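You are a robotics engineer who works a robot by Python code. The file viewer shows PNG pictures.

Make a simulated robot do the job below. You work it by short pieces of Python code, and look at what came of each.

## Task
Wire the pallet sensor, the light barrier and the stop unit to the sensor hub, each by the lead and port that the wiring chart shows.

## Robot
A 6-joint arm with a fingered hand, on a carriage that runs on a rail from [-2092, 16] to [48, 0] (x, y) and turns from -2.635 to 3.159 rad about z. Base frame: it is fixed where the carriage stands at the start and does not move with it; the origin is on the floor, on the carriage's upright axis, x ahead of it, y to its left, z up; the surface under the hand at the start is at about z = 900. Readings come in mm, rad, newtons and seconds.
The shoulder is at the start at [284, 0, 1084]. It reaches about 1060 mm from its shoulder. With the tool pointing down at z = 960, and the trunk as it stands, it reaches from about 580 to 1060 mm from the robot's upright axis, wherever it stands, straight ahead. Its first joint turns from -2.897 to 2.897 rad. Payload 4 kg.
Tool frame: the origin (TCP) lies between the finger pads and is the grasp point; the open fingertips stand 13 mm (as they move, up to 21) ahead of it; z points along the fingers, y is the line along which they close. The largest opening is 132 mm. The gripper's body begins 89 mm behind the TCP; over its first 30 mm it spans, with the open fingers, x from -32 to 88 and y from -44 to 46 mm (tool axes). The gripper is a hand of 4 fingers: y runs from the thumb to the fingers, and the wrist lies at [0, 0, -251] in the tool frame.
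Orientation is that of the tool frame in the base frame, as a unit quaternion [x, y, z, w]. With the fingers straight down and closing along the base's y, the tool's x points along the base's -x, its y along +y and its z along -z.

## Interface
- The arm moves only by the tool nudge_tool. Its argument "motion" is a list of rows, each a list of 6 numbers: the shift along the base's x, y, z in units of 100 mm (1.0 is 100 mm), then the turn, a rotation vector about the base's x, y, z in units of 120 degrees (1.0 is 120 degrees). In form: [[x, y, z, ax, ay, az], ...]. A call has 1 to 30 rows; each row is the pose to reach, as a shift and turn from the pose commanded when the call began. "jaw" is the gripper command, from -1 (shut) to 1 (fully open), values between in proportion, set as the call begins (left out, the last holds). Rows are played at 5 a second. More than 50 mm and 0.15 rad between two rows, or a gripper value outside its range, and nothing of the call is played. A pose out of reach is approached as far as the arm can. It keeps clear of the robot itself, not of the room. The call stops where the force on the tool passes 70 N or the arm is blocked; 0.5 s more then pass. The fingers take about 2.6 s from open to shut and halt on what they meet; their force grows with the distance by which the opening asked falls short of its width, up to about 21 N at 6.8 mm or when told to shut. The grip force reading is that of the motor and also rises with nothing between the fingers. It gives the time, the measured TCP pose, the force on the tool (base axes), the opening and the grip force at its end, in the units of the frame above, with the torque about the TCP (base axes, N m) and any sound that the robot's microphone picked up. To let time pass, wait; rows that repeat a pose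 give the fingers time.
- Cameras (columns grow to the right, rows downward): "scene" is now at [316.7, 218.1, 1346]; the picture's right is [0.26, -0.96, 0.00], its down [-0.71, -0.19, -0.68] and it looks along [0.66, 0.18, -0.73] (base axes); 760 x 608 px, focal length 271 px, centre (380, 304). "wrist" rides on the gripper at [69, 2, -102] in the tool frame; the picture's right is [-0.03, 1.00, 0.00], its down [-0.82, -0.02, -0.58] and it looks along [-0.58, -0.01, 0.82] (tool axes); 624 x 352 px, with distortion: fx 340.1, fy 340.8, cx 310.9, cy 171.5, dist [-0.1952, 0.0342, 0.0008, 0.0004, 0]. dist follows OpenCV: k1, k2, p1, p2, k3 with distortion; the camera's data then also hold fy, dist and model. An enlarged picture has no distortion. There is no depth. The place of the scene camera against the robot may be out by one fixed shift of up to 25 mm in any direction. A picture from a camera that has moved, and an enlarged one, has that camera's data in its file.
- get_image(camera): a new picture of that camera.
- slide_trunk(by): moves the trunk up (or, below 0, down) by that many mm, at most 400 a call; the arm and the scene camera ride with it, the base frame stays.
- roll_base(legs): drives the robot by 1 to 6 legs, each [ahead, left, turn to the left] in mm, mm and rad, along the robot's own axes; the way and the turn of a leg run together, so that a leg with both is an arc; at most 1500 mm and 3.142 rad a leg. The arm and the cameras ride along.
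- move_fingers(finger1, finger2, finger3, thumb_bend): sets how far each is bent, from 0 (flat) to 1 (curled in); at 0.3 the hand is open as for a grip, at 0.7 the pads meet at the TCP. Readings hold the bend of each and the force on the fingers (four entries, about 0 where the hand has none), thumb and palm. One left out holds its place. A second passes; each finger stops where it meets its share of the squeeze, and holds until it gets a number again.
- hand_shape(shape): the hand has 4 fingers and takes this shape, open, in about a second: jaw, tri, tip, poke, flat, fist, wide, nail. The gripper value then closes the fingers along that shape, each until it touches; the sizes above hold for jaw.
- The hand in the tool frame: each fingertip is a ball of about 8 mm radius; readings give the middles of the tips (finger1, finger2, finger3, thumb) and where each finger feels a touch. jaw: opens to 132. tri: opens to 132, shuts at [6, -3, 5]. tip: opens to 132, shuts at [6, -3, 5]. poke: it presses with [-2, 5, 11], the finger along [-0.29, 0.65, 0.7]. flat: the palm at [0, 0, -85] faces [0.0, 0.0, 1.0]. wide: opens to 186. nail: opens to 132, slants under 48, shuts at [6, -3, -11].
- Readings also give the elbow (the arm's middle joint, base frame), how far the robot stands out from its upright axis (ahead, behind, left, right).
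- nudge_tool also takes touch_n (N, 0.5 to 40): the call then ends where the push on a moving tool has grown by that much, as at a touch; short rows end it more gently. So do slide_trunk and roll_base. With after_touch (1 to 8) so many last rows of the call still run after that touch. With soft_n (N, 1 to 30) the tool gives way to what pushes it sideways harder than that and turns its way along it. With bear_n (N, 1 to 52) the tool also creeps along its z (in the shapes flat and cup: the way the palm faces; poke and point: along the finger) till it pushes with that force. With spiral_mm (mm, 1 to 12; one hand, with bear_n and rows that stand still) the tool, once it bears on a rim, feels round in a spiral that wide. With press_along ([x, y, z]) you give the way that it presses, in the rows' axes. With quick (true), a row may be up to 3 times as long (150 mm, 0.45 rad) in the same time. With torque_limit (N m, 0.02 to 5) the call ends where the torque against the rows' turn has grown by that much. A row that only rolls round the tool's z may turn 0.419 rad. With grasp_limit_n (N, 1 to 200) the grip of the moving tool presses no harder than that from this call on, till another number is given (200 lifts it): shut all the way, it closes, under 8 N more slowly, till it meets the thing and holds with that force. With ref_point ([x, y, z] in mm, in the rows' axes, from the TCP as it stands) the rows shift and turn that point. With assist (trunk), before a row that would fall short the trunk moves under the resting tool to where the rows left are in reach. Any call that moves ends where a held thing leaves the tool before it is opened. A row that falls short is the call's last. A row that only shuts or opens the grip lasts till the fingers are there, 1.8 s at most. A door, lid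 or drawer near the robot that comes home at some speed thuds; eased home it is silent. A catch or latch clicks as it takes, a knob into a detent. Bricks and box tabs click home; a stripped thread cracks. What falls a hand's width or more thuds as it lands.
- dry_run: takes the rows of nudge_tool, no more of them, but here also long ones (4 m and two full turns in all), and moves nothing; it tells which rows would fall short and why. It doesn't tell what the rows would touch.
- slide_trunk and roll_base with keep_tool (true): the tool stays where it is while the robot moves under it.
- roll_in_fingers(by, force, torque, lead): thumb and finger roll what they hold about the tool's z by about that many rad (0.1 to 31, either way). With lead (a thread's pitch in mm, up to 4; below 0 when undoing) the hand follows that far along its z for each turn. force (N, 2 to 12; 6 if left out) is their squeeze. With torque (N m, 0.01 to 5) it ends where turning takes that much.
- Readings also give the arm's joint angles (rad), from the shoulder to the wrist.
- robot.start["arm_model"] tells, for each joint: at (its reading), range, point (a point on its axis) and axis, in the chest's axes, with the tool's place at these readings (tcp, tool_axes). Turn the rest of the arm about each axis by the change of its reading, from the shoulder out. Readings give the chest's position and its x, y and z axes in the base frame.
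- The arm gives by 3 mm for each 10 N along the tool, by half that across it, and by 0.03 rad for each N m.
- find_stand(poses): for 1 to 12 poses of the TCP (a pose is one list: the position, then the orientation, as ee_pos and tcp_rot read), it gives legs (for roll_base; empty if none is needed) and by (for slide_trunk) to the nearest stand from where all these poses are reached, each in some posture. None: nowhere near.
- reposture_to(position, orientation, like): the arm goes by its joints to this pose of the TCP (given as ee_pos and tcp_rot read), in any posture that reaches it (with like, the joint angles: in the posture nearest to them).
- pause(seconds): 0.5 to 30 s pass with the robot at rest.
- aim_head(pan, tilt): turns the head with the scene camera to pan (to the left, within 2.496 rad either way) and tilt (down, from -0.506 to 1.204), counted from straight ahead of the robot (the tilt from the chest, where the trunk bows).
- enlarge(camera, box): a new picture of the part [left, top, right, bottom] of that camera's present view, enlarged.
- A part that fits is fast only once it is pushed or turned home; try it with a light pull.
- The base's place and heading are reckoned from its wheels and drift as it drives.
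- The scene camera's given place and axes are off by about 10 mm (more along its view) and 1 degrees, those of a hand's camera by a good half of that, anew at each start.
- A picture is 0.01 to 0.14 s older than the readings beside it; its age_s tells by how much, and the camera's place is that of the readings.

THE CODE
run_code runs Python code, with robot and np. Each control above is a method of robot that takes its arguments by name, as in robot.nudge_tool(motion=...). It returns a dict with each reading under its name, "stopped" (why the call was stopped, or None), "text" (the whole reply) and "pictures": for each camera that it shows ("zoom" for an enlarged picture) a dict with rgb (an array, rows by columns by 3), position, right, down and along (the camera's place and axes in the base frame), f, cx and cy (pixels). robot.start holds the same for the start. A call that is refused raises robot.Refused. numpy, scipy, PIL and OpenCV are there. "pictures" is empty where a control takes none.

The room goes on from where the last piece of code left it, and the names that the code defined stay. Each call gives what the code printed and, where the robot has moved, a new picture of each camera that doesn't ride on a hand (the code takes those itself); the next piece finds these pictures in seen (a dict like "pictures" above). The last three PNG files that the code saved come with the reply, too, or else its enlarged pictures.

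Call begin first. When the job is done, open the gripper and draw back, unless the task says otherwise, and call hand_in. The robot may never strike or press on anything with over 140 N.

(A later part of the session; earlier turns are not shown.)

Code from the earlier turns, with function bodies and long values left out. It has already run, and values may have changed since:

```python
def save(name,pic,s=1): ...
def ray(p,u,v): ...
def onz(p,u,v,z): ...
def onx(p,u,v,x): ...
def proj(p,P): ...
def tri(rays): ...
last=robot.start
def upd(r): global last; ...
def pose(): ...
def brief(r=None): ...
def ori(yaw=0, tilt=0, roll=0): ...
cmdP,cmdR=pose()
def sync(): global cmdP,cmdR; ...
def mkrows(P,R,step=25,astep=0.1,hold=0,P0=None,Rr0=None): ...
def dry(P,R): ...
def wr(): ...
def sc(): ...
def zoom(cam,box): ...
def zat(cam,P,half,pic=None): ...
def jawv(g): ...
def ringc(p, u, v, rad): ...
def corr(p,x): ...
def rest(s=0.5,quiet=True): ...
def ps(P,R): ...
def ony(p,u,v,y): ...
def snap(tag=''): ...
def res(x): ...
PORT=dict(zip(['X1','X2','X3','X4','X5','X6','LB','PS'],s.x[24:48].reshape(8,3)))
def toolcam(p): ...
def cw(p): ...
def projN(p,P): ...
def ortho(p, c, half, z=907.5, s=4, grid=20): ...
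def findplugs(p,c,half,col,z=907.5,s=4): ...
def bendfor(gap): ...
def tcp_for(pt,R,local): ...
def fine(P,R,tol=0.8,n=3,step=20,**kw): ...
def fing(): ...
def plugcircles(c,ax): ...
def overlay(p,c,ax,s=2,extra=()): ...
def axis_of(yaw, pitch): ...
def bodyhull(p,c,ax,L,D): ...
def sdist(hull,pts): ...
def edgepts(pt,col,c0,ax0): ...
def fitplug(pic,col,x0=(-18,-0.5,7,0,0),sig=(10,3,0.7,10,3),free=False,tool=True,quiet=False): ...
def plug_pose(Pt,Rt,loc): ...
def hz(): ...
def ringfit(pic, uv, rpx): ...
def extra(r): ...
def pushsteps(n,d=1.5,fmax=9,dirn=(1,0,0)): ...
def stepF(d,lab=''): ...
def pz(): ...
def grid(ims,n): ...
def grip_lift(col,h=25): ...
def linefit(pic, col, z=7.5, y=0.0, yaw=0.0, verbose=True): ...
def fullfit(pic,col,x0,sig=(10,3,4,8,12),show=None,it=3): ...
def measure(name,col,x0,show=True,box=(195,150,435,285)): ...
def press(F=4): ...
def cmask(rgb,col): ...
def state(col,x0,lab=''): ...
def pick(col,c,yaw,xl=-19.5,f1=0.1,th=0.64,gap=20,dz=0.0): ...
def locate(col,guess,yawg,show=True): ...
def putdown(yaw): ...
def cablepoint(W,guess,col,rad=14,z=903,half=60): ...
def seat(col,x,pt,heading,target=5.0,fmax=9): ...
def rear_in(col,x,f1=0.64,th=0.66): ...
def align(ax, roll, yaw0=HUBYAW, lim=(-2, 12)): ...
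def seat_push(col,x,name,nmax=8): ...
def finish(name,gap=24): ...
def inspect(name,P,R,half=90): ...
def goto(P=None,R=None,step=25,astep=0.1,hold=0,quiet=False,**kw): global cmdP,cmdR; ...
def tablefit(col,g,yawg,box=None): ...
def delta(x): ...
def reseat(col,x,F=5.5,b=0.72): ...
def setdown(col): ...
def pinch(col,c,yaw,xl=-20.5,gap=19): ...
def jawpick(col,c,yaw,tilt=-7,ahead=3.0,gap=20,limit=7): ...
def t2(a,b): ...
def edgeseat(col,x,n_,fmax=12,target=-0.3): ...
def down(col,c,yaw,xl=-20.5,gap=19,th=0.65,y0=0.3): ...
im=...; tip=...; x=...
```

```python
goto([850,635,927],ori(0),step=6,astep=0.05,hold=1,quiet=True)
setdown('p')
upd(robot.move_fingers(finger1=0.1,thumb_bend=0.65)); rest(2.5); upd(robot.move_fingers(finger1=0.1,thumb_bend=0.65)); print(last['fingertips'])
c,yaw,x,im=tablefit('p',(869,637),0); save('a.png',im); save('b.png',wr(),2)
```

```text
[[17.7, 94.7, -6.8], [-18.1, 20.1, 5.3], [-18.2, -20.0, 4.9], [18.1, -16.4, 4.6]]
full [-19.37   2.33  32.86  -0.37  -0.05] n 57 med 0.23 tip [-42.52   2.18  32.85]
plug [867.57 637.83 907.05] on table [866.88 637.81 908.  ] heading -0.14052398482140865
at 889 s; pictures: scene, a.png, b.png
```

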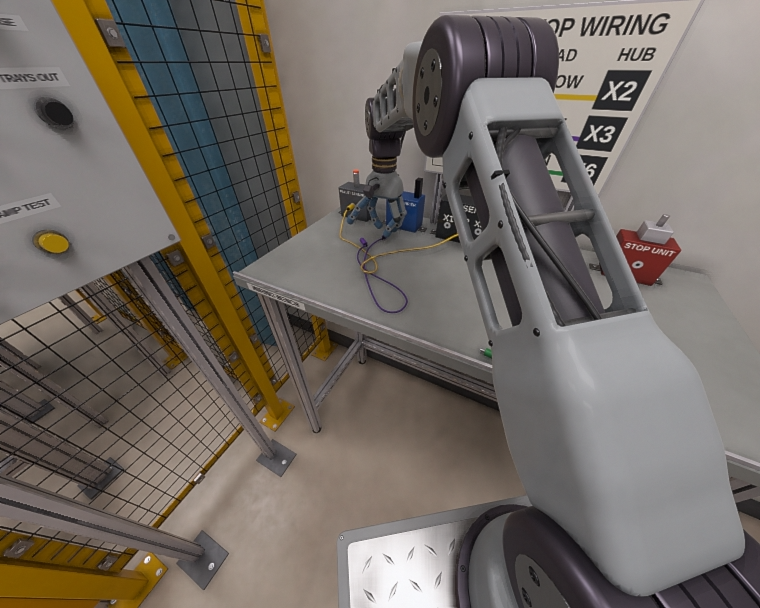

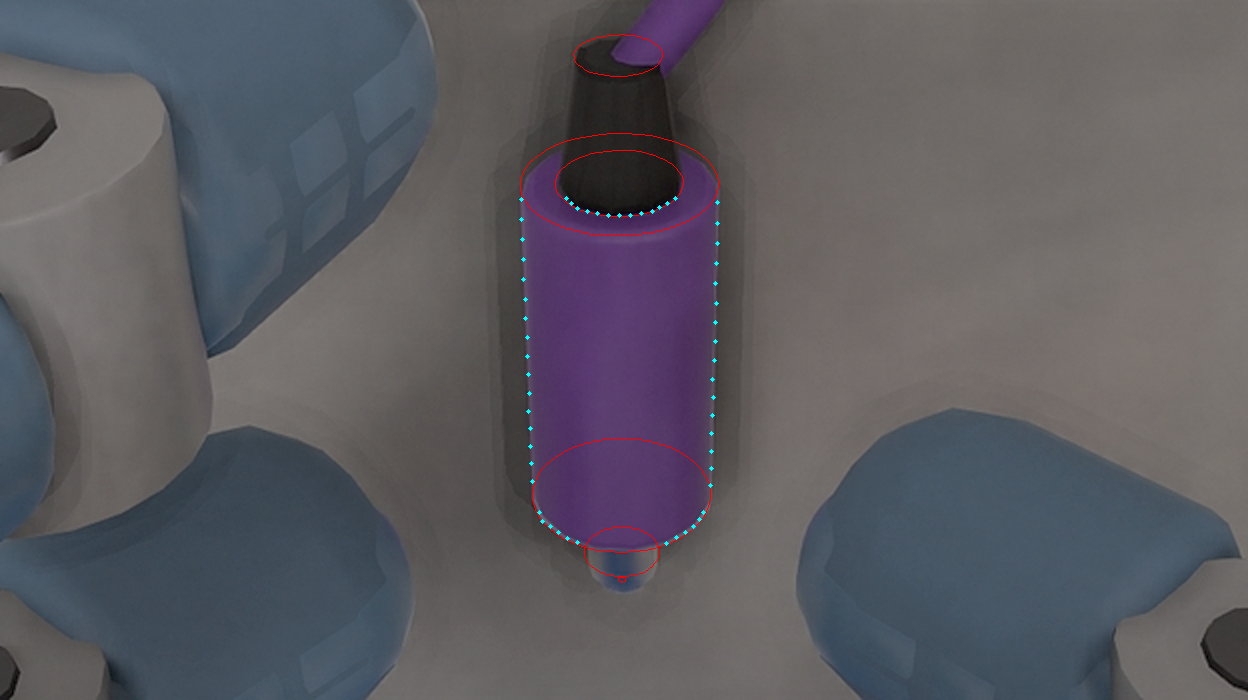

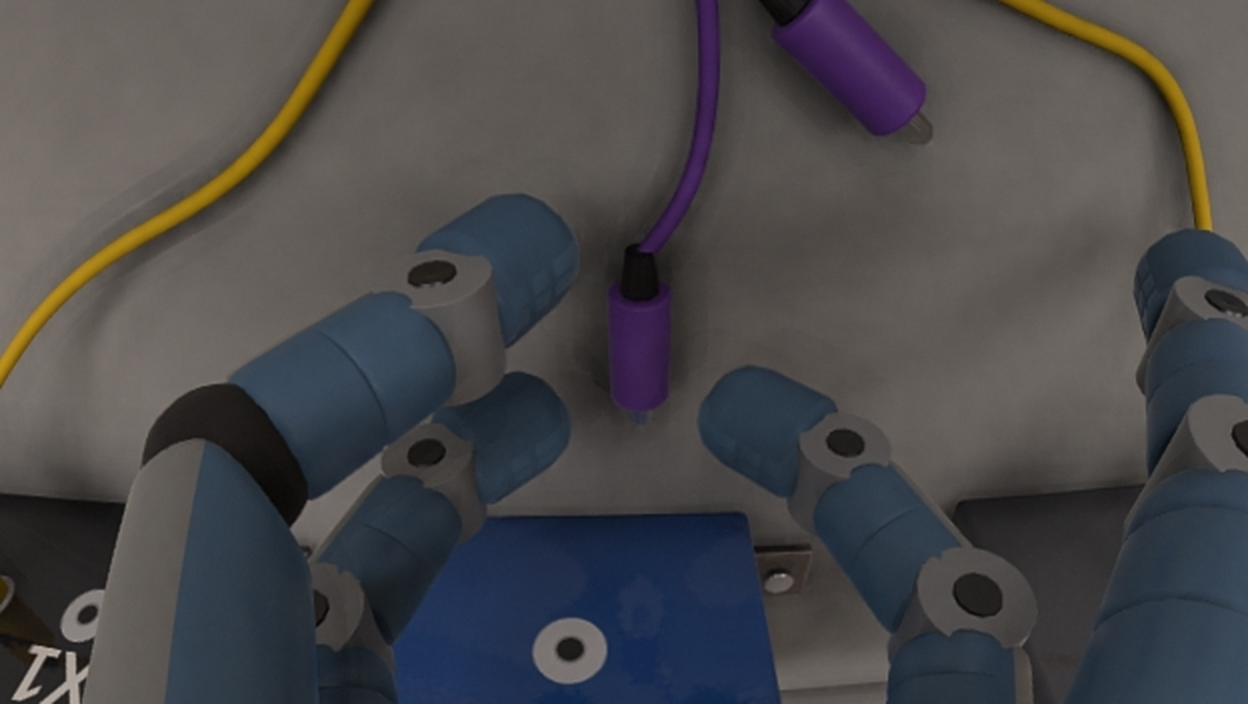

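```python
x,ax,tip,d=pinch('p',c,yaw)
if tip is not None and d<4:
    x,ax,tip,im=rear_in('p',x,f1=0.65,th=0.66); delta(x)
    goto(jaw=-1,hold=2,grasp_limit_n=4.5); x,ax,tip,im=state('p',x,'jaw'); delta(x)
    save('a.png',im)
```

```text
t 892.8 pos [846.6, 638.0, 924.7] q [0.002, 1.0, 0.0, 0.001] F [0.1, 0.2, -0.2] T [0.01, -0.02, -0.02] gap 95.7 gf 0.1 stop None
down t 895.7 ff [0.0, 0.3, 0.0, 0.0] tips [[-18.0, 17.2, 4.9], [-18.4, -17.9, 4.9]] touch [None, [-17.3, 16.6, 15.7], None, None] full [-22.1   -0.07   7.28   0.05   0.13] n 57 med 0.2 tip [-45.25  -0.05   7.33]
down t 898.4 ff [0.0, 0.3, 0.3, 0.0] tips [[-18.0, 17.2, 4.9], [-18.4, -17.9, 4.9]] touch None full [-20.92   0.05   7.39   0.03  -0.14] n 57 med 0.18 tip [-44.07   0.06   7.33]
[0.0, 0.3, 0.3, 0.0, 0.1, 0.1] [847.9, 637.3, 914.6]
closed t 899.4 ff [0.0, 5.4, 6.1, 0.0] tips [[-17.9, 12.2, 6.0], [-18.5, -12.6, 5.9]] touch [None, [-17.8, 7.3, 8.0], [-18.5, -7.9, 8.2], None] full [-21.04   0.2    8.45   0.02  -0.06] n 35 med 0.21 tip [-44.19   0.21   8.42]
   delta 2.5 ahead 2.8
lifted t 900.3 ff [0.1, 4.8, 4.8, 0.0] tips [[-17.9, 12.2, 6.0], [-18.5, -12.6, 5.9]] touch [None, [-17.6, 5.0, 8.6], [-17.1, -7.0, 7.7], None] full [-21.28   0.08   8.69  -0.02  -0.2 ] n 35 med 0.25 tip [-44.43   0.08   8.61]
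   delta 2.8 ahead 3.1
rear in t 902.5 ff [0.1, 4.9, 4.9, 0.0] tips [[-17.9, 12.2, 6.0], [-18.5, -12.6, 5.9]] touch [None, [-17.8, 5.7, 8.3], [-17.8, -6.4, 6.7], None] full [-21.33   0.08   8.75  -0.06  -0.21] n 35 med 0.25 tip [-44.48   0.06   8.67]
   delta 2.8 ahead 3.1
t 904.2 pos [846.5, 637.0, 926.2] q [0.002, 1.0, 0.0, 0.001] F [0.0, 0.9, 0.0] T [0.03, 0.01, 0.0] gap 0.0 gf 4.4 stop None
jaw t 904.2 ff [0.0, 4.6, 4.7, 0.1] tips [[-17.9, 12.2, 6.0], [-18.5, -12.6, 5.9]] touch [None, [-17.8, 5.8, 6.4], [-17.5, -6.7, 7.1], None] full [-21.17  -0.13   8.63   0.09  -1.01] n 37 med 0.21 tip [-44.32  -0.1    8.23]
   delta 2.7 ahead 2.9
at 904 s; pictures: scene, a.png
```

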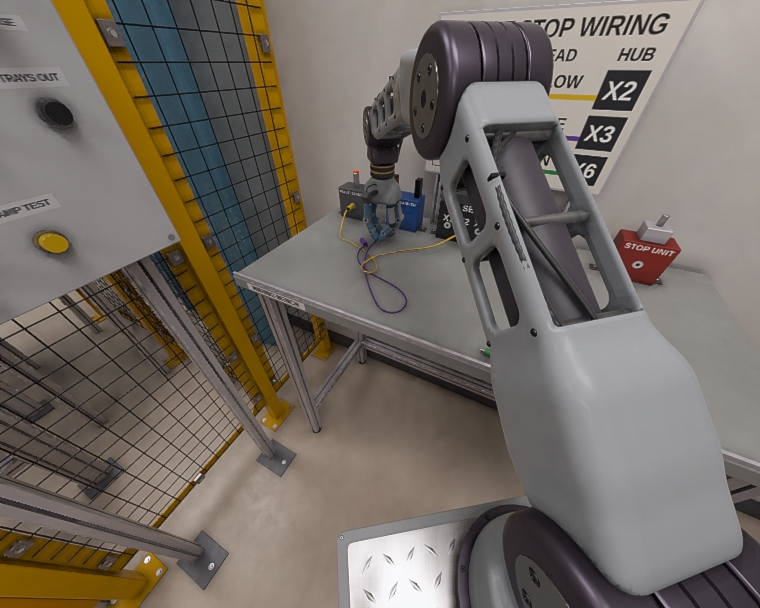

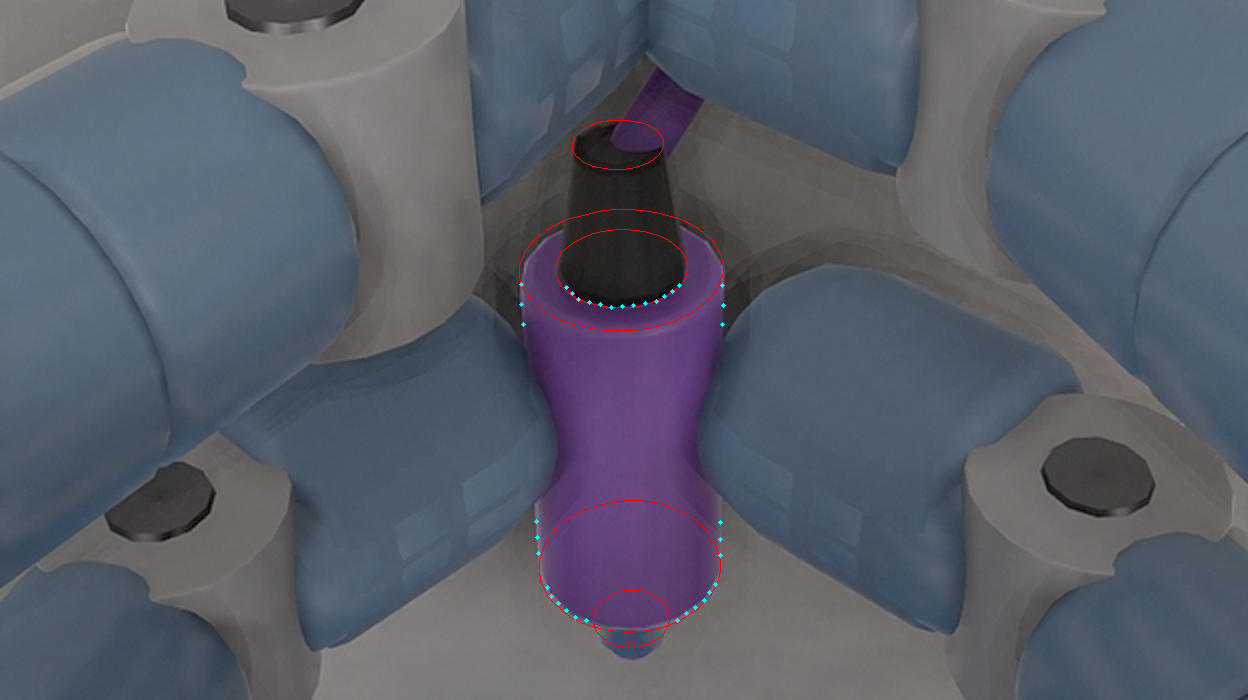

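```python
Rs=ori(0,0,24); n_=Rs.apply([0,0,1])
def toedge(col,x,E,Rs):
    n_=Rs.apply([0,0,1])
    Pc=tcp_for(np.array(E)-7*n_,Rs,x[:3])
    fine(Pc-9*n_,Rs,step=8)
    x,ax,tip,im=state(col,x,'near'); delta(x)
    Pc=tcp_for(np.array(E)-7*n_,Rs,x[:3]); P,R=pose(); print('to go',R.inv().apply(Pc-P))
    return x,ax,tip,im
goto([855,650,975],step=8,quiet=True)
goto([865,700,1018],Rs,step=8,astep=0.05,hold=1); x,ax,tip,im=state('p',x,'up'); d=delta(x)
if tip is not None and d<4:
    goto([921,724,1020],step=8,quiet=True)
    x,ax,tip,im=toedge('p',x,(939.5,735.7,994.6),Rs)
save('a.png',im); save('b.png',wr(),2)
```

```text
t 908.4 pos [863.5, 700.5, 1017.5] q [0.002, 0.978, 0.209, 0.0] F [1.1, -0.3, 0.6] T [-0.03, 0.01, 0.01] gap 0.0 gf 4.2 stop None
up t 908.4 ff [0.1, 4.6, 4.6, 0.0] tips [[-17.9, 12.2, 6.0], [-18.5, -12.6, 5.9]] touch [None, [-17.9, 6.1, 6.3], [-17.8, -7.5, 7.5], None] full [-21.38  -0.05   9.1    0.08  -1.26] n 39 med 0.24 tip [-44.53  -0.02   8.59]
   delta 3.2 ahead 3.1
t 911.9 pos [918.2, 725.8, 1017.2] q [0.002, 0.978, 0.209, 0.0] F [-0.3, -0.1, 0.4] T [0.04, -0.03, -0.03] gap 0.0 gf 4.0 stop None
near t 911.9 ff [0.0, 4.6, 4.5, 0.1] tips [[-17.9, 12.2, 6.0], [-18.5, -12.6, 5.9]] touch [None, [-17.3, 6.4, 7.3], [-17.7, -7.2, 7.8], None] full [-21.5    0.02   9.26   0.1   -1.18] n 39 med 0.26 tip [-44.64   0.06   8.78]
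   delta 3.4 ahead 3.2
to go [ 0.2  -0.19  8.41]
at 912 s; pictures: scene, a.png, b.png
```

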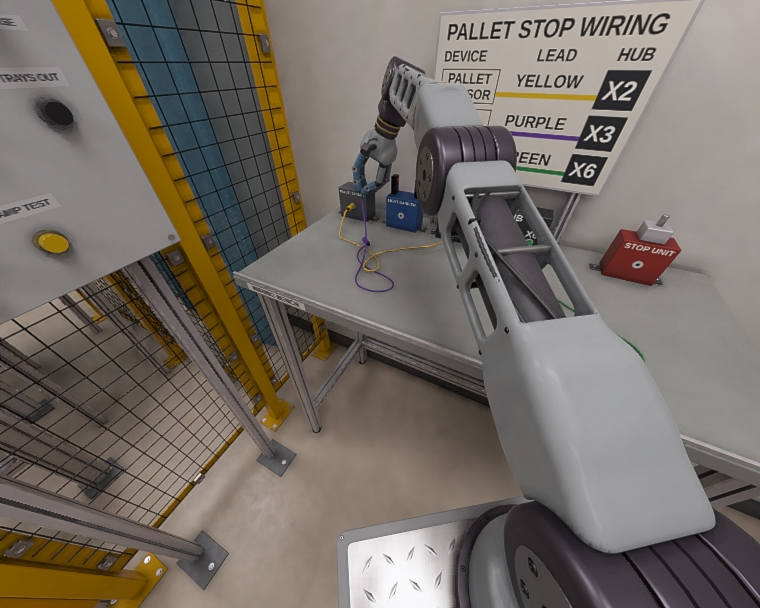

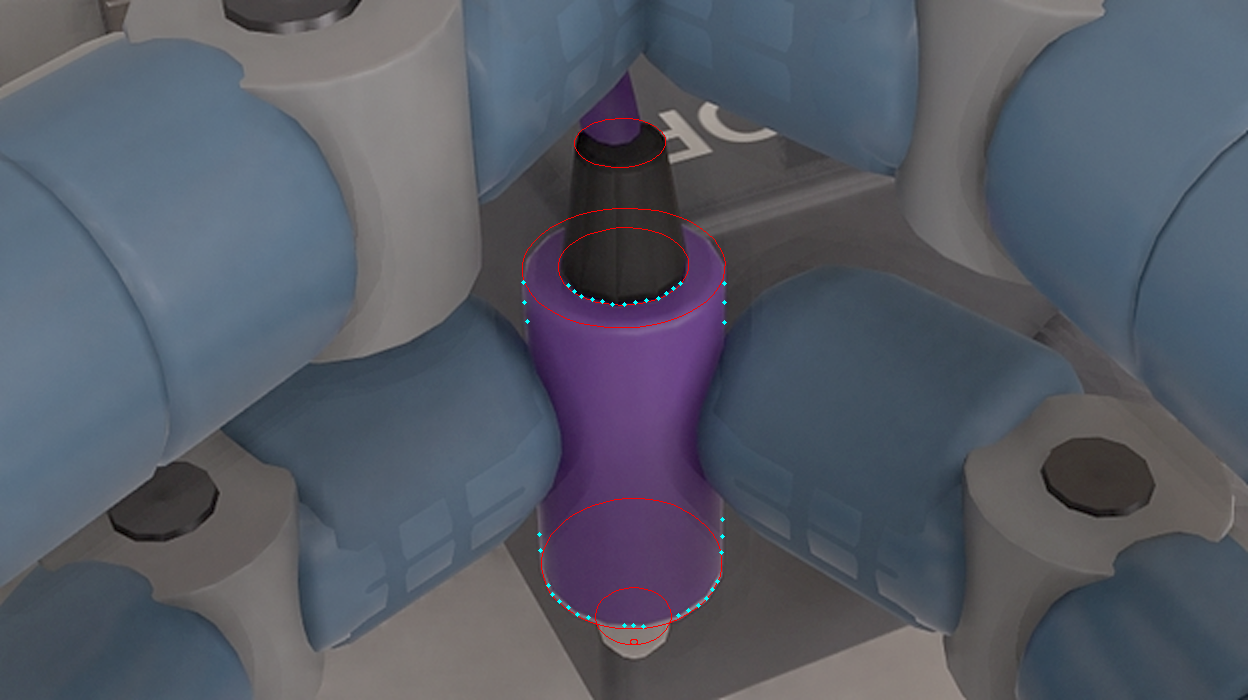

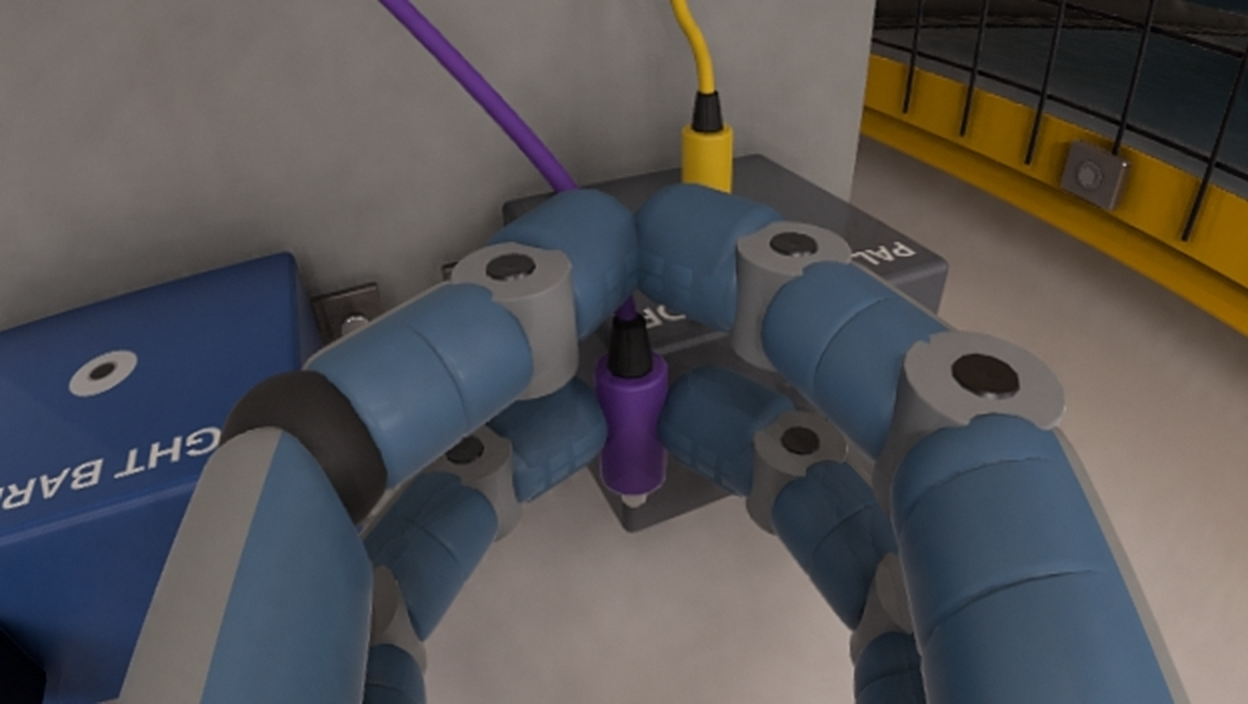

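```python
goto(cmdP+7*n_,step=2,hold=1)
x,ax,tip,im=edgeseat('p',x,n_)
save('a.png',im)
```

```text
t 913.1 pos [917.7, 728.6, 1010.3] q [0.002, 0.978, 0.209, 0.0] F [0.3, -0.4, 0.5] T [-0.04, -0.02, 0.04] gap 0.0 gf 4.1 stop None
F [-0.04 -0.84  2.65]  t 913.9 ff [0.0, 6.2, 5.7, 0.0] tips [[-17.9, 12.2, 6.0], [-18.8, -12.7, 5.0]] touch [None, [-18.6, 6.0, 6.3], [-18.3, -7.0, 7.0], None] full [-21.35   0.15   8.73  -0.02  -0.29] n 37 med 0.33 tip [-44.5    0.14   8.61]
   delta 3.2 ahead 3.0
F [-0.08 -0.71  3.78]  t 914.6 ff [0.0, 6.5, 6.2, 0.0] tips [[-17.9, 12.2, 6.0], [-18.8, -12.7, 5.0]] touch [None, [-17.8, 5.9, 7.1], [-18.2, -7.4, 7.5], None] full [-21.1    0.19   8.24  -0.02  -0.02] n 38 med 0.26 tip [-44.25   0.18   8.23]
   delta 2.7 ahead 2.8
F [-1.22 -0.92  3.77]  t 915.3 ff [0.1, 6.6, 6.1, 0.0] tips [[-17.9, 12.2, 6.0], [-18.2, -12.1, 4.3]] touch [None, [-18.5, 6.9, 6.5], [-18.0, -7.6, 6.4], None] full [-20.81   0.4    7.94  -0.11   0.06] n 37 med 0.27 tip [-43.96   0.36   7.96]
   delta 2.8 ahead 2.8
F [ 0.45 -1.03  5.08]  t 916.0 ff [0.0, 7.0, 6.0, 0.0] tips [[-17.9, 12.2, 6.0], [-18.2, -12.1, 4.3]] touch [None, [-17.4, 7.4, 7.1], [-18.2, -6.9, 5.7], None] full [-21.02   0.66   7.79  -0.     0.11] n 37 med 0.29 tip [-44.17   0.66   7.84]
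   delta 2.6 ahead 3.0
F [ 0.47 -1.62  4.88]  t 916.7 ff [0.0, 7.2, 6.3, 0.1] tips [[-17.9, 12.2, 6.0], [-18.2, -12.1, 4.3]] touch [None, [-17.9, 6.6, 6.3], [-17.8, -6.7, 7.0], None] full [-21.1    0.7    7.68   0.04   0.03] n 37 med 0.26 tip [-44.25   0.71   7.69]
   delta 2.5 ahead 3.1
F [ 0.8  -1.9   6.52]  t 917.4 ff [0.0, 7.5, 6.5, 0.1] tips [[-18.4, 12.9, 5.7], [-18.2, -12.1, 4.3]] touch [None, [-18.6, 6.5, 7.0], [-17.8, -5.2, 6.0], None] full [-21.31   0.87   7.62   0.03  -0.02] n 37 med 0.29 tip [-44.46   0.88   7.61]
   delta 2.6 ahead 3.0
F [-0.05 -1.79  7.46]  t 918.1 ff [0.1, 7.8, 6.9, 0.0] tips [[-18.4, 12.9, 5.7], [-18.2, -12.1, 4.3]] touch [None, [-18.2, 7.0, 7.0], [-17.7, -6.3, 5.3], None] full [-21.32   1.16   7.32   0.03   0.02] n 37 med 0.26 tip [-44.47   1.17   7.33]
   delta 2.3 ahead 3.0
F [-0.95 -2.04  8.38]  t 918.8 ff [0.0, 8.0, 7.4, 0.0] tips [[-18.4, 12.9, 5.7], [-18.4, -10.3, 3.4]] touch [None, [-17.9, 8.7, 5.5], [-19.1, -5.4, 5.7], None] full [-20.73   1.62   6.43   0.11   0.95] n 37 med 0.27 tip [-43.87   1.67   6.81]
   delta 1.8 ahead 2.4
F [-1.66 -2.62  9.99]  t 920.3 ff [0.0, 8.4, 7.3, 0.0] tips [[-18.4, 13.6, 5.9], [-18.4, -10.3, 3.4]] touch [None, [-18.2, 8.0, 5.8], [-17.8, -6.0, 5.6], None] full [-20.41   1.86   5.73   0.48   0.85] n 38 med 0.26 tip [-43.56   2.05   6.07]
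   delta 1.1 ahead 2.0
F [-1.15 -2.29  9.46]  t 921.8 ff [0.0, 8.4, 7.5, 0.0] tips [[-18.4, 13.6, 5.9], [-18.4, -10.3, 3.4]] touch [None, [-18.8, 8.1, 6.5], [-18.2, -5.8, 6.1], None] full [-20.51   1.94   5.65   0.42   1.55] n 39 med 0.22 tip [-43.65   2.11   6.28]
   delta 0.9 ahead 2.1
F [0.15 0.47 8.11]  t 923.4 ff [0.0, 8.5, 5.0, 0.1] tips [[-18.4, 13.6, 5.9], [-17.4, -10.1, 3.4]] touch [None, [-18.1, 8.0, 4.7], [-18.2, -5.2, 3.8], None] full [-21.01   2.83   4.03   0.38   0.43] n 39 med 0.34 tip [-44.16   2.98   4.21]
   delta -0.6 ahead 3.1
at 923 s; pictures: scene, a.png
```

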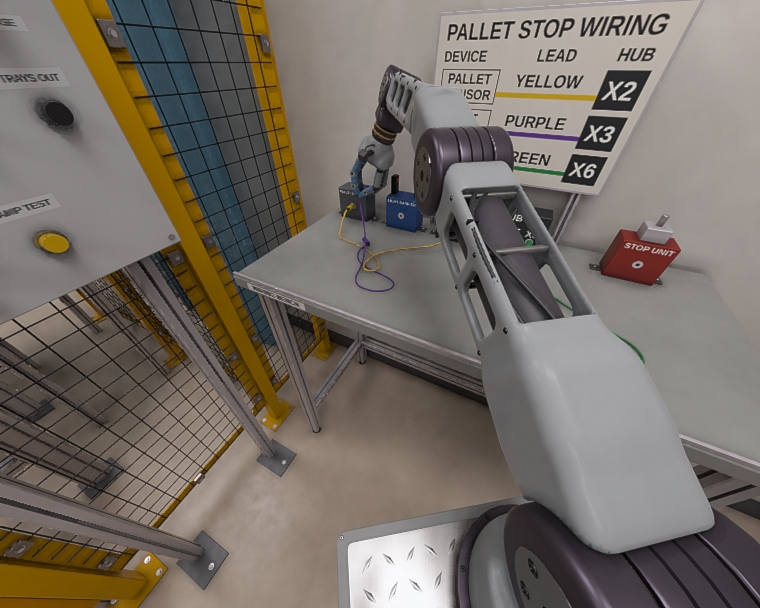

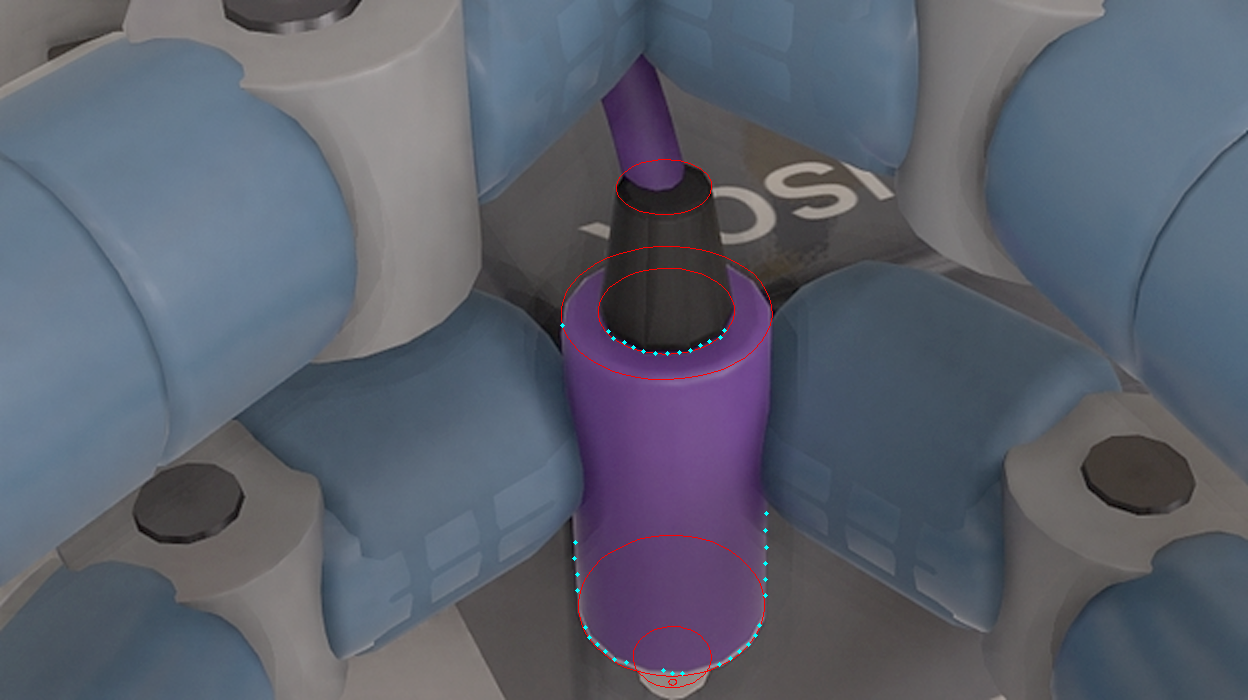

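```python
def gripup(col,x,n_):
    goto(cmdP-2*n_,hold=2,quiet=True)
    goto(jaw=-1,hold=3,grasp_limit_n=200,quiet=True); x,ax,tip,im=state(col,x,'full'); delta(x)
    goto(cmdP-12*n_,step=3,hold=2,quiet=True); x,ax,tip,im=state(col,x,'lifted'); delta(x)
    return x,ax,tip,im
x,ax,tip,im=gripup('p',x,n_)
Ri=align(ax,0,yaw0=-0.3); Pe=tcp_for(PORT['LB']+[12,0,0],Ri,tip); print(Pe,dry(Pe,Ri)[:200])
Ri=align(ax,12,yaw0=-0.3); Pe=tcp_for(PORT['LB']+[12,0,0],Ri,tip); print(Pe,dry(Pe,Ri)[:200])
goto([866,722,1016],step=12,quiet=True)
Ps_=tcp_for(PORT['LB']-[15,0,0],Ri,tip)
goto([862,Ps_[1],975],Ri,step=12,astep=0.05)
fine(Ps_,Ri,step=10)
x,ax,tip,off=measure('LB','p',x); delta(x); print(last['finger forces'])
save('b.png',wr())
```

```text
full t 925.0 ff [0.1, 22.0, 18.9, 0.0] tips [[-18.1, 14.2, 6.4], [-17.9, -8.6, 3.5]] touch [None, [-18.4, 9.4, 4.9], [-17.5, -3.7, 4.2], None] full [-20.44   3.42   3.42   0.46   0.59] n 36 med 0.3 tip [-43.59   3.61   3.66]
   delta -1.6 ahead 2.4
lifted t 926.3 ff [0.1, 21.3, 21.3, 0.0] tips [[-18.1, 14.2, 6.4], [-17.9, -8.6, 3.5]] touch [None, [-17.9, 8.4, 5.1], [-17.7, -5.2, 4.8], None] full [-21.     2.82   4.54   0.17   0.34] n 36 med 0.25 tip [-44.15   2.89   4.68]
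   delta -0.4 ahead 3.0
[899.7  615.68 949.72] every row is in reach
fingertips at the last pose, as now bent (base frame): [[881.0, 622.0, 944.0], [918.0, 629.0, 944.0], [917.0, 606.0, 946.0], [881.0, 613.0, 945.0]]
[899.69 614.82 949.05] every row is in reach
fingertips at the last pose, as now bent (base frame): [[881.0, 622.0, 945.0], [918.0, 629.0, 947.0], [917.0, 607.0, 944.0], [881.0, 613.0, 944.0]]
t 930.3 pos [860.9, 612.5, 976.2] q [0.006, 0.994, 0.105, 0.001] F [0.2, 0.0, -0.2] T [-0.05, -0.01, 0.01] gap 0.0 gf 21.2 stop None
t 933.6 pos [873.1, 614.0, 949.8] q [0.006, 0.994, 0.105, 0.001] F [0.4, 0.0, -0.5] T [-0.01, 0.01, 0.0] gap 0.0 gf 20.8 stop None
full [-21.51   3.01   4.88   0.82  -0.02] n 14 med 0.19 tip [-44.66   3.34   4.88]
port-tip by model [14.09  0.45 -0.36] by picture [14.09 -0.11  0.76] plug axis [1. 0. 0.]
   delta -0.1 ahead 3.5
[0.0, 21.2, 21.3, 0.1, 0.1, 0.0]
at 934 s; pictures: scene, a.png, b.png
```

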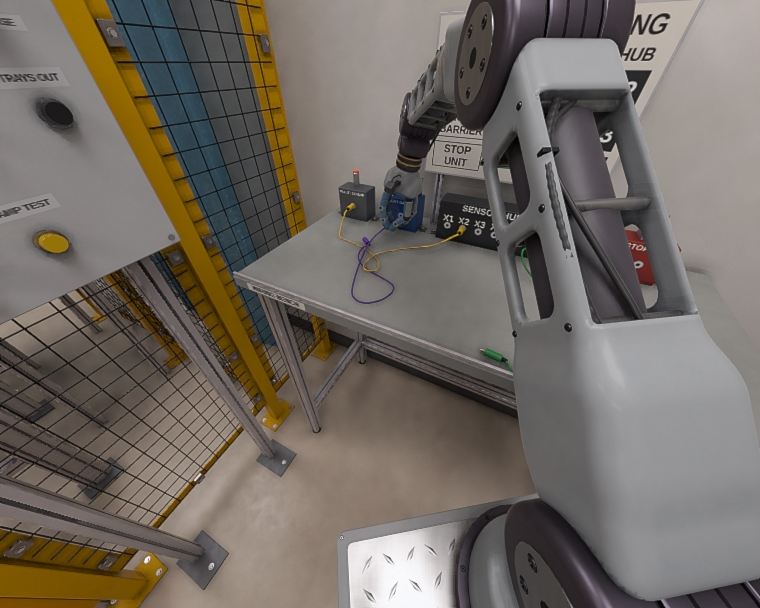

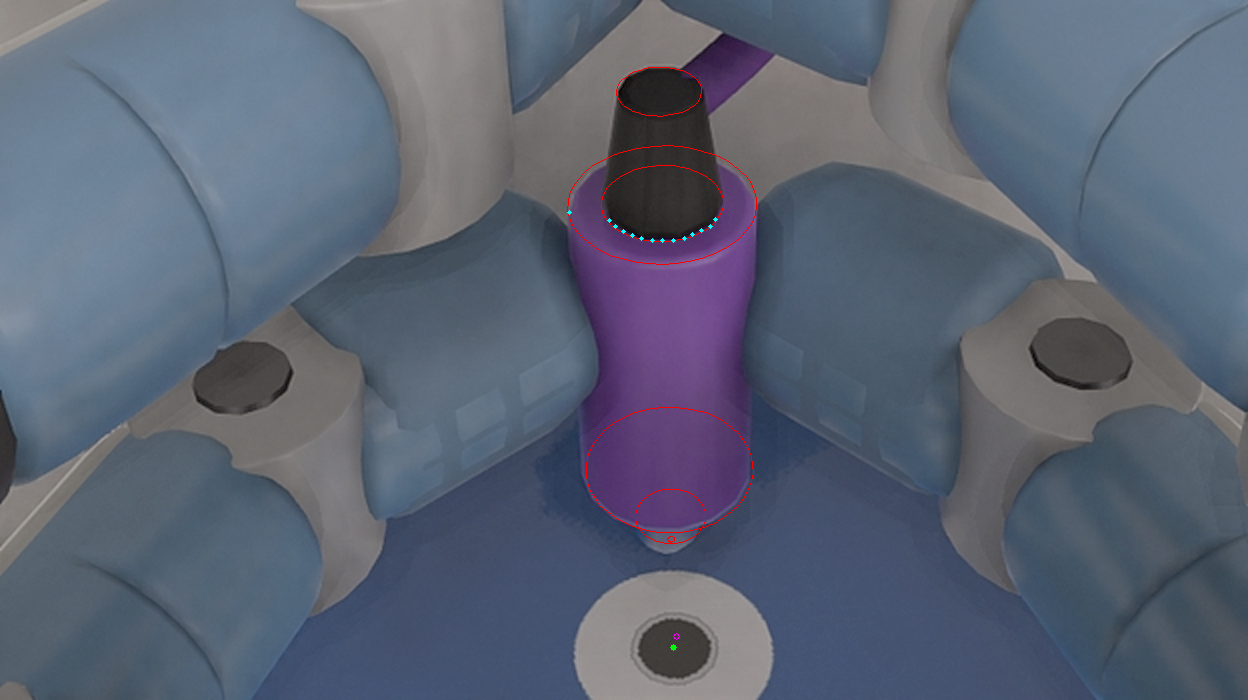

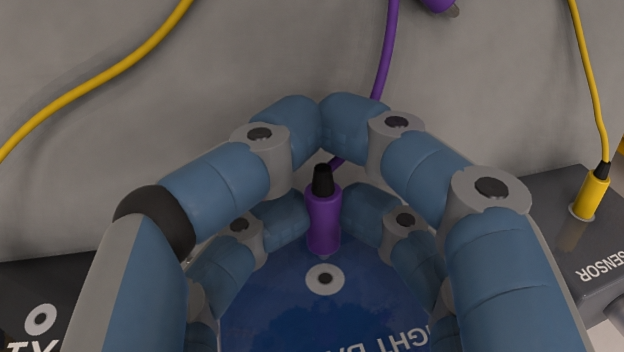

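```python
xk=np.array([-21.1,2.85,4.55,0.2,0.3])
goto(cmdP+[9,0.3,0.4],step=4,hold=2)
x,ax,tip,off=measure('LB','p',xk)
```

```text
t 935.2 pos [881.9, 614.8, 950.7] q [0.006, 0.994, 0.105, 0.001] F [0.2, -0.1, -0.1] T [-0.01, 0.02, 0.01] gap 0.0 gf 21.1 stop None
full [-20.47   2.84   3.93   0.29   0.61] n 20 med 0.27 tip [-43.62   2.96   4.18]
port-tip by model [ 6.43  0.07 -1.96] by picture [ 6.43  0.3  -0.73] plug axis [ 1.   -0.   -0.01]
at 936 s; pictures: scene, a.png
```

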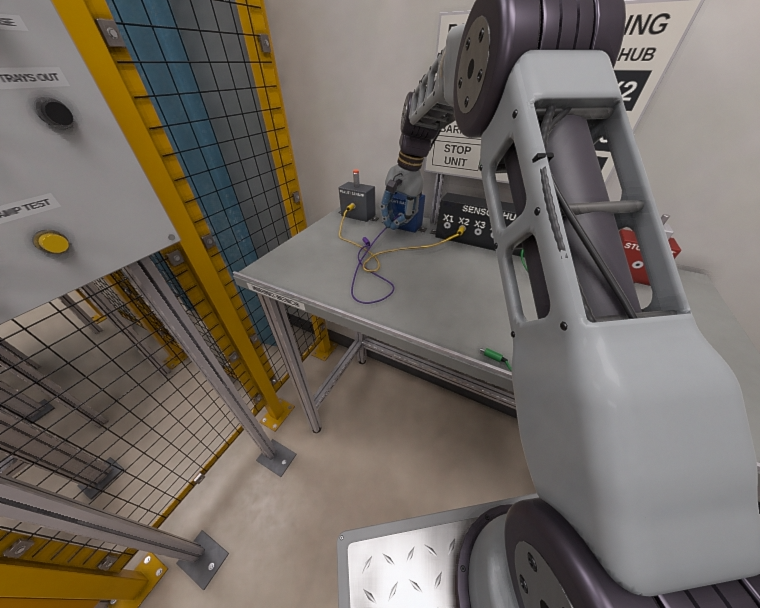

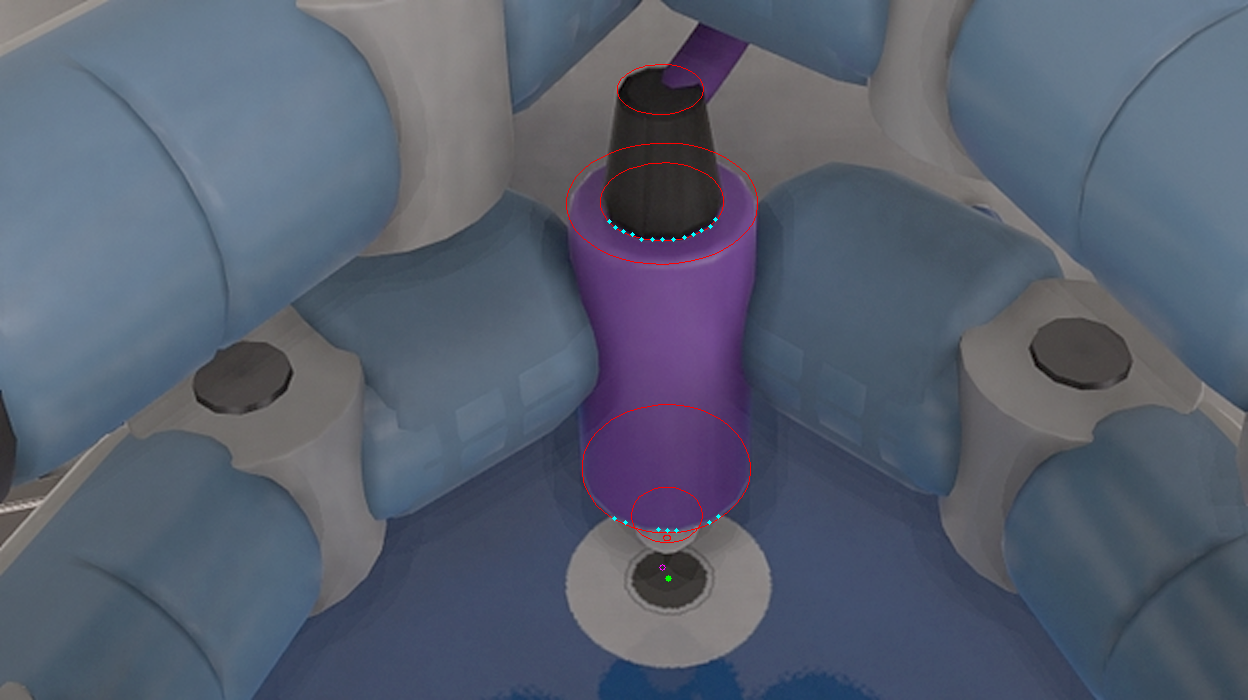

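```python
goto(cmdP+[0,0.2,-0.1],hold=1,quiet=True)
r=goto(cmdP+[12,0,0],step=1,touch_n=3); x,ax,tip,im=state('p',xk,'touch'); print(pose()[0]+pose()[1].apply(tip)-PORT['LB'])
ok,x=seat_push('p',xk,'LB'); print(ok)
```

```text
t 938.9 pos [890.0, 615.2, 949.6] q [0.006, 0.994, 0.105, 0.001] F [-1.2, 0.1, -0.4] T [0.02, 0.0, 0.01] gap 0.0 gf 20.9 stop stopped in row 11: the force on the tool changed by as much as was asked; the commanded pose now lies on the row's line, as far along as the tool got
touch t 938.9 ff [0.0, 21.5, 21.3, 0.0] tips [[-18.1, 14.2, 6.4], [-17.9, -8.6, 3.5]] touch [None, [-17.8, 10.2, 4.8], [-18.5, -6.0, 5.0], None] full [-19.83   2.81   3.37   0.49   1.39] n 29 med 0.27 tip [-42.97   3.01   3.94]
[1.12 0.24 1.11]
F [-0.1, -0.6, -0.7] shut t 939.3 ff [0.0, 21.5, 21.4, 0.0] tips [[-18.1, 14.2, 6.4], [-17.9, -8.6, 3.5]] touch [None, [-18.1, 8.7, 4.4], [-17.9, -5.3, 5.4], None] full [-19.6    2.79   3.13   0.49   1.53] n 29 med 0.26 tip [-42.74   2.98   3.74]
F [-3.59  0.38  0.24] []  t 940.0 ff [0.0, 21.5, 21.3, 0.0] tips [[-18.1, 14.2, 6.4], [-17.9, -8.6, 3.5]] touch [None, [-17.8, 8.6, 4.5], [-17.2, -5.0, 5.2], None] full [-20.06   2.81   3.73   0.4    0.65] n 30 med 0.4 tip [-43.21   2.97   3.99]
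   tip [1.54 0.31 0.87]
F [-3.98 -0.2  -0.66] []  t 940.7 ff [0.0, 21.2, 21.5, 0.0] tips [[-18.1, 14.2, 6.4], [-17.9, -8.6, 3.5]] touch [None, [-18.0, 8.4, 5.2], [-18.3, -5.4, 4.8], None] full [-19.73   2.77   3.53   0.21   0.58] n 31 med 0.29 tip [-42.88   2.85   3.76]
   tip [ 2.61 -0.15  1.57]
F [-7.64 -0.64 -0.1 ] []  t 941.4 ff [0.1, 21.3, 21.5, 0.0] tips [[-18.1, 14.2, 6.4], [-17.9, -8.6, 3.5]] touch [None, [-17.9, 8.9, 5.4], [-18.3, -5.5, 4.8], None] full [-19.39   2.7    3.4    0.06   0.76] n 30 med 0.3 tip [-42.53   2.72   3.7 ]
   tip [ 3.16 -0.26  0.61]
F [-10.38  -1.44  -0.22] []  t 942.1 ff [0.0, 21.1, 22.3, 0.0] tips [[-18.1, 14.2, 6.4], [-18.1, -10.1, 3.8]] touch [None, [-18.0, 8.9, 5.3], [-18.2, -5.4, 5.3], None] full [-19.3    2.53   3.59  -0.45   0.44] n 30 med 0.27 tip [-42.45   2.35   3.77]
   tip [ 5.16 -0.32  1.89]
F [-9.3  -0.44 -0.68] ['heard: snap']  t 942.8 ff [0.1, 21.2, 22.1, 0.0] tips [[-18.6, 13.1, 6.6], [-18.1, -10.1, 3.8]] touch [None, [-17.8, 8.5, 5.0], [-17.5, -4.9, 5.1], None] full [-20.08   2.49   4.4   -0.26   0.34] n 34 med 0.24 tip [-43.23   2.39   4.54]
   tip [ 8.65  0.66 -0.87]
True
at 943 s; pictures: scene, a.png
```

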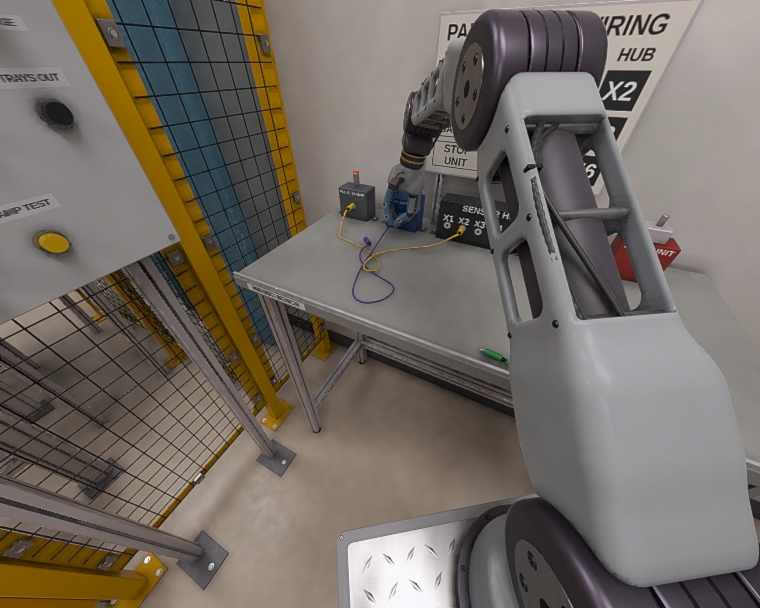

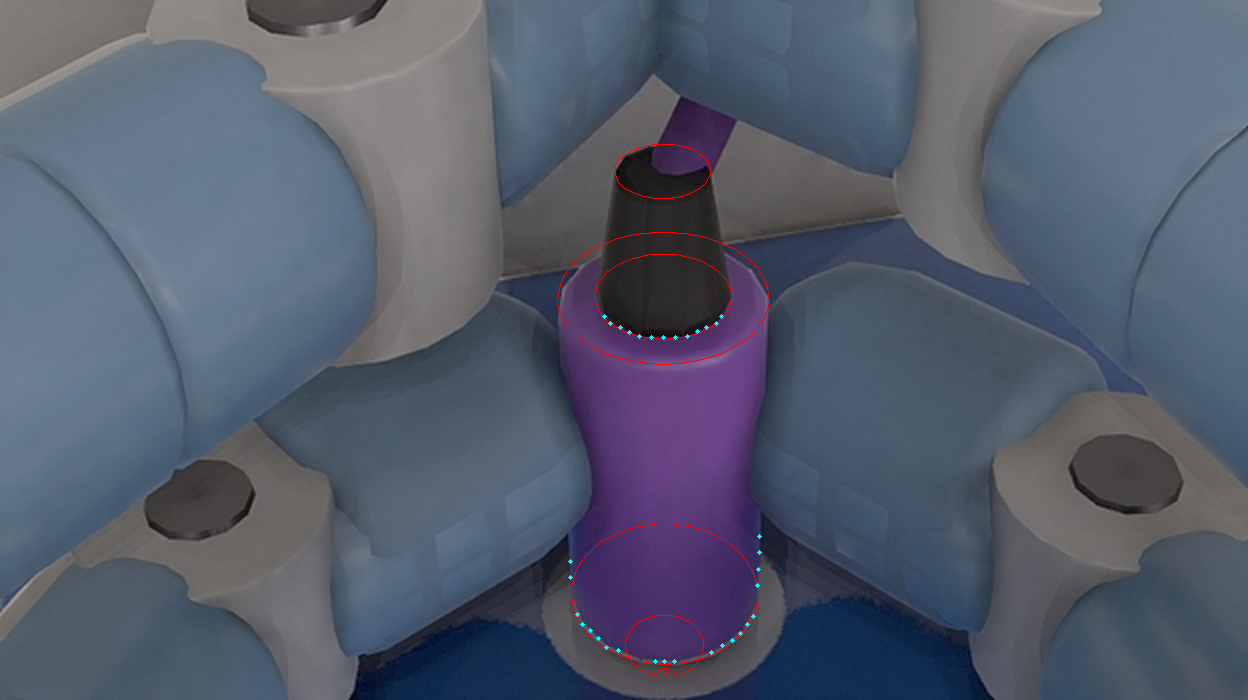

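```python
a=finish('LB',gap=26); save('a.png',a); brief()
goto([860,615,1005],step=15,quiet=True)
goto([735,650,1010],ori(0),step=20,astep=0.08,jaw=1,hold=3); rest(1.0)
W=cw(wr()); im,raw,X,Y=ortho(W,(780,640),120,z=905,s=3.5); save('b.png',im); save('c.png',wr(),2)
o,im=findplugs(W,(810,670),60,'p',z=908)
```

```text
extra [1.2, 0, 0] cmd [901.2 615.2 949.6] pos [898.1, 615.5, 949.6] F [-9.18 -0.99 -0.9 ] T [-0.01, 0.08, 0.01] ff [20.9, 22.2] []
ease [np.float64(-3.7), np.float64(-0.4), np.float64(-0.4)] cmd [897.5 614.8 949.2] pos [897.2, 615.1, 949.3] F [-2.25  1.07 -0.44] T [0.01, 0.04, 0.02] ff [22.1, 21.1] []
pull [-1.5, 0, 0] cmd [896.  614.8 949.2] pos [896.8, 614.8, 949.3] F [ 1.98  1.65 -0.44] T [0.04, -0.03, 0.07] ff [22.2, 20.6] []
pull [-1.0, 0, 0] cmd [895.  614.8 949.2] pos [896.8, 615.1, 948.6] F [ 5.32  1.71 -0.6 ] T [0.02, -0.02, 0.05] ff [22.0, 20.9] []
back [1.5, 0, 0] cmd [896.5 614.8 949.2] pos [897.0, 615.3, 948.5] F [ 2.01  0.81 -0.22] T [0.02, 0.0, -0.01] ff [21.9, 21.0] []
held on pull: True
t 952.4 pos [891.9, 608.1, 983.4] q [0.006, 0.994, 0.105, 0.001] F [0.1, -0.1, -0.2] T [-0.02, 0.03, 0.01] gap 25.6 gf 0.0 stop None
t 955.5 pos [736.1, 649.3, 1008.8] q [-0.001, 1.0, -0.002, 0.001] F [-0.1, 0.1, -0.6] T [-0.01, 0.04, 0.0] gap 131.1 gf 0.0 stop None
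p centre [816.33 670.09] angle 47.0 size [30.44 15.11]
at 957 s; pictures: scene, a.png, b.png, c.png
```

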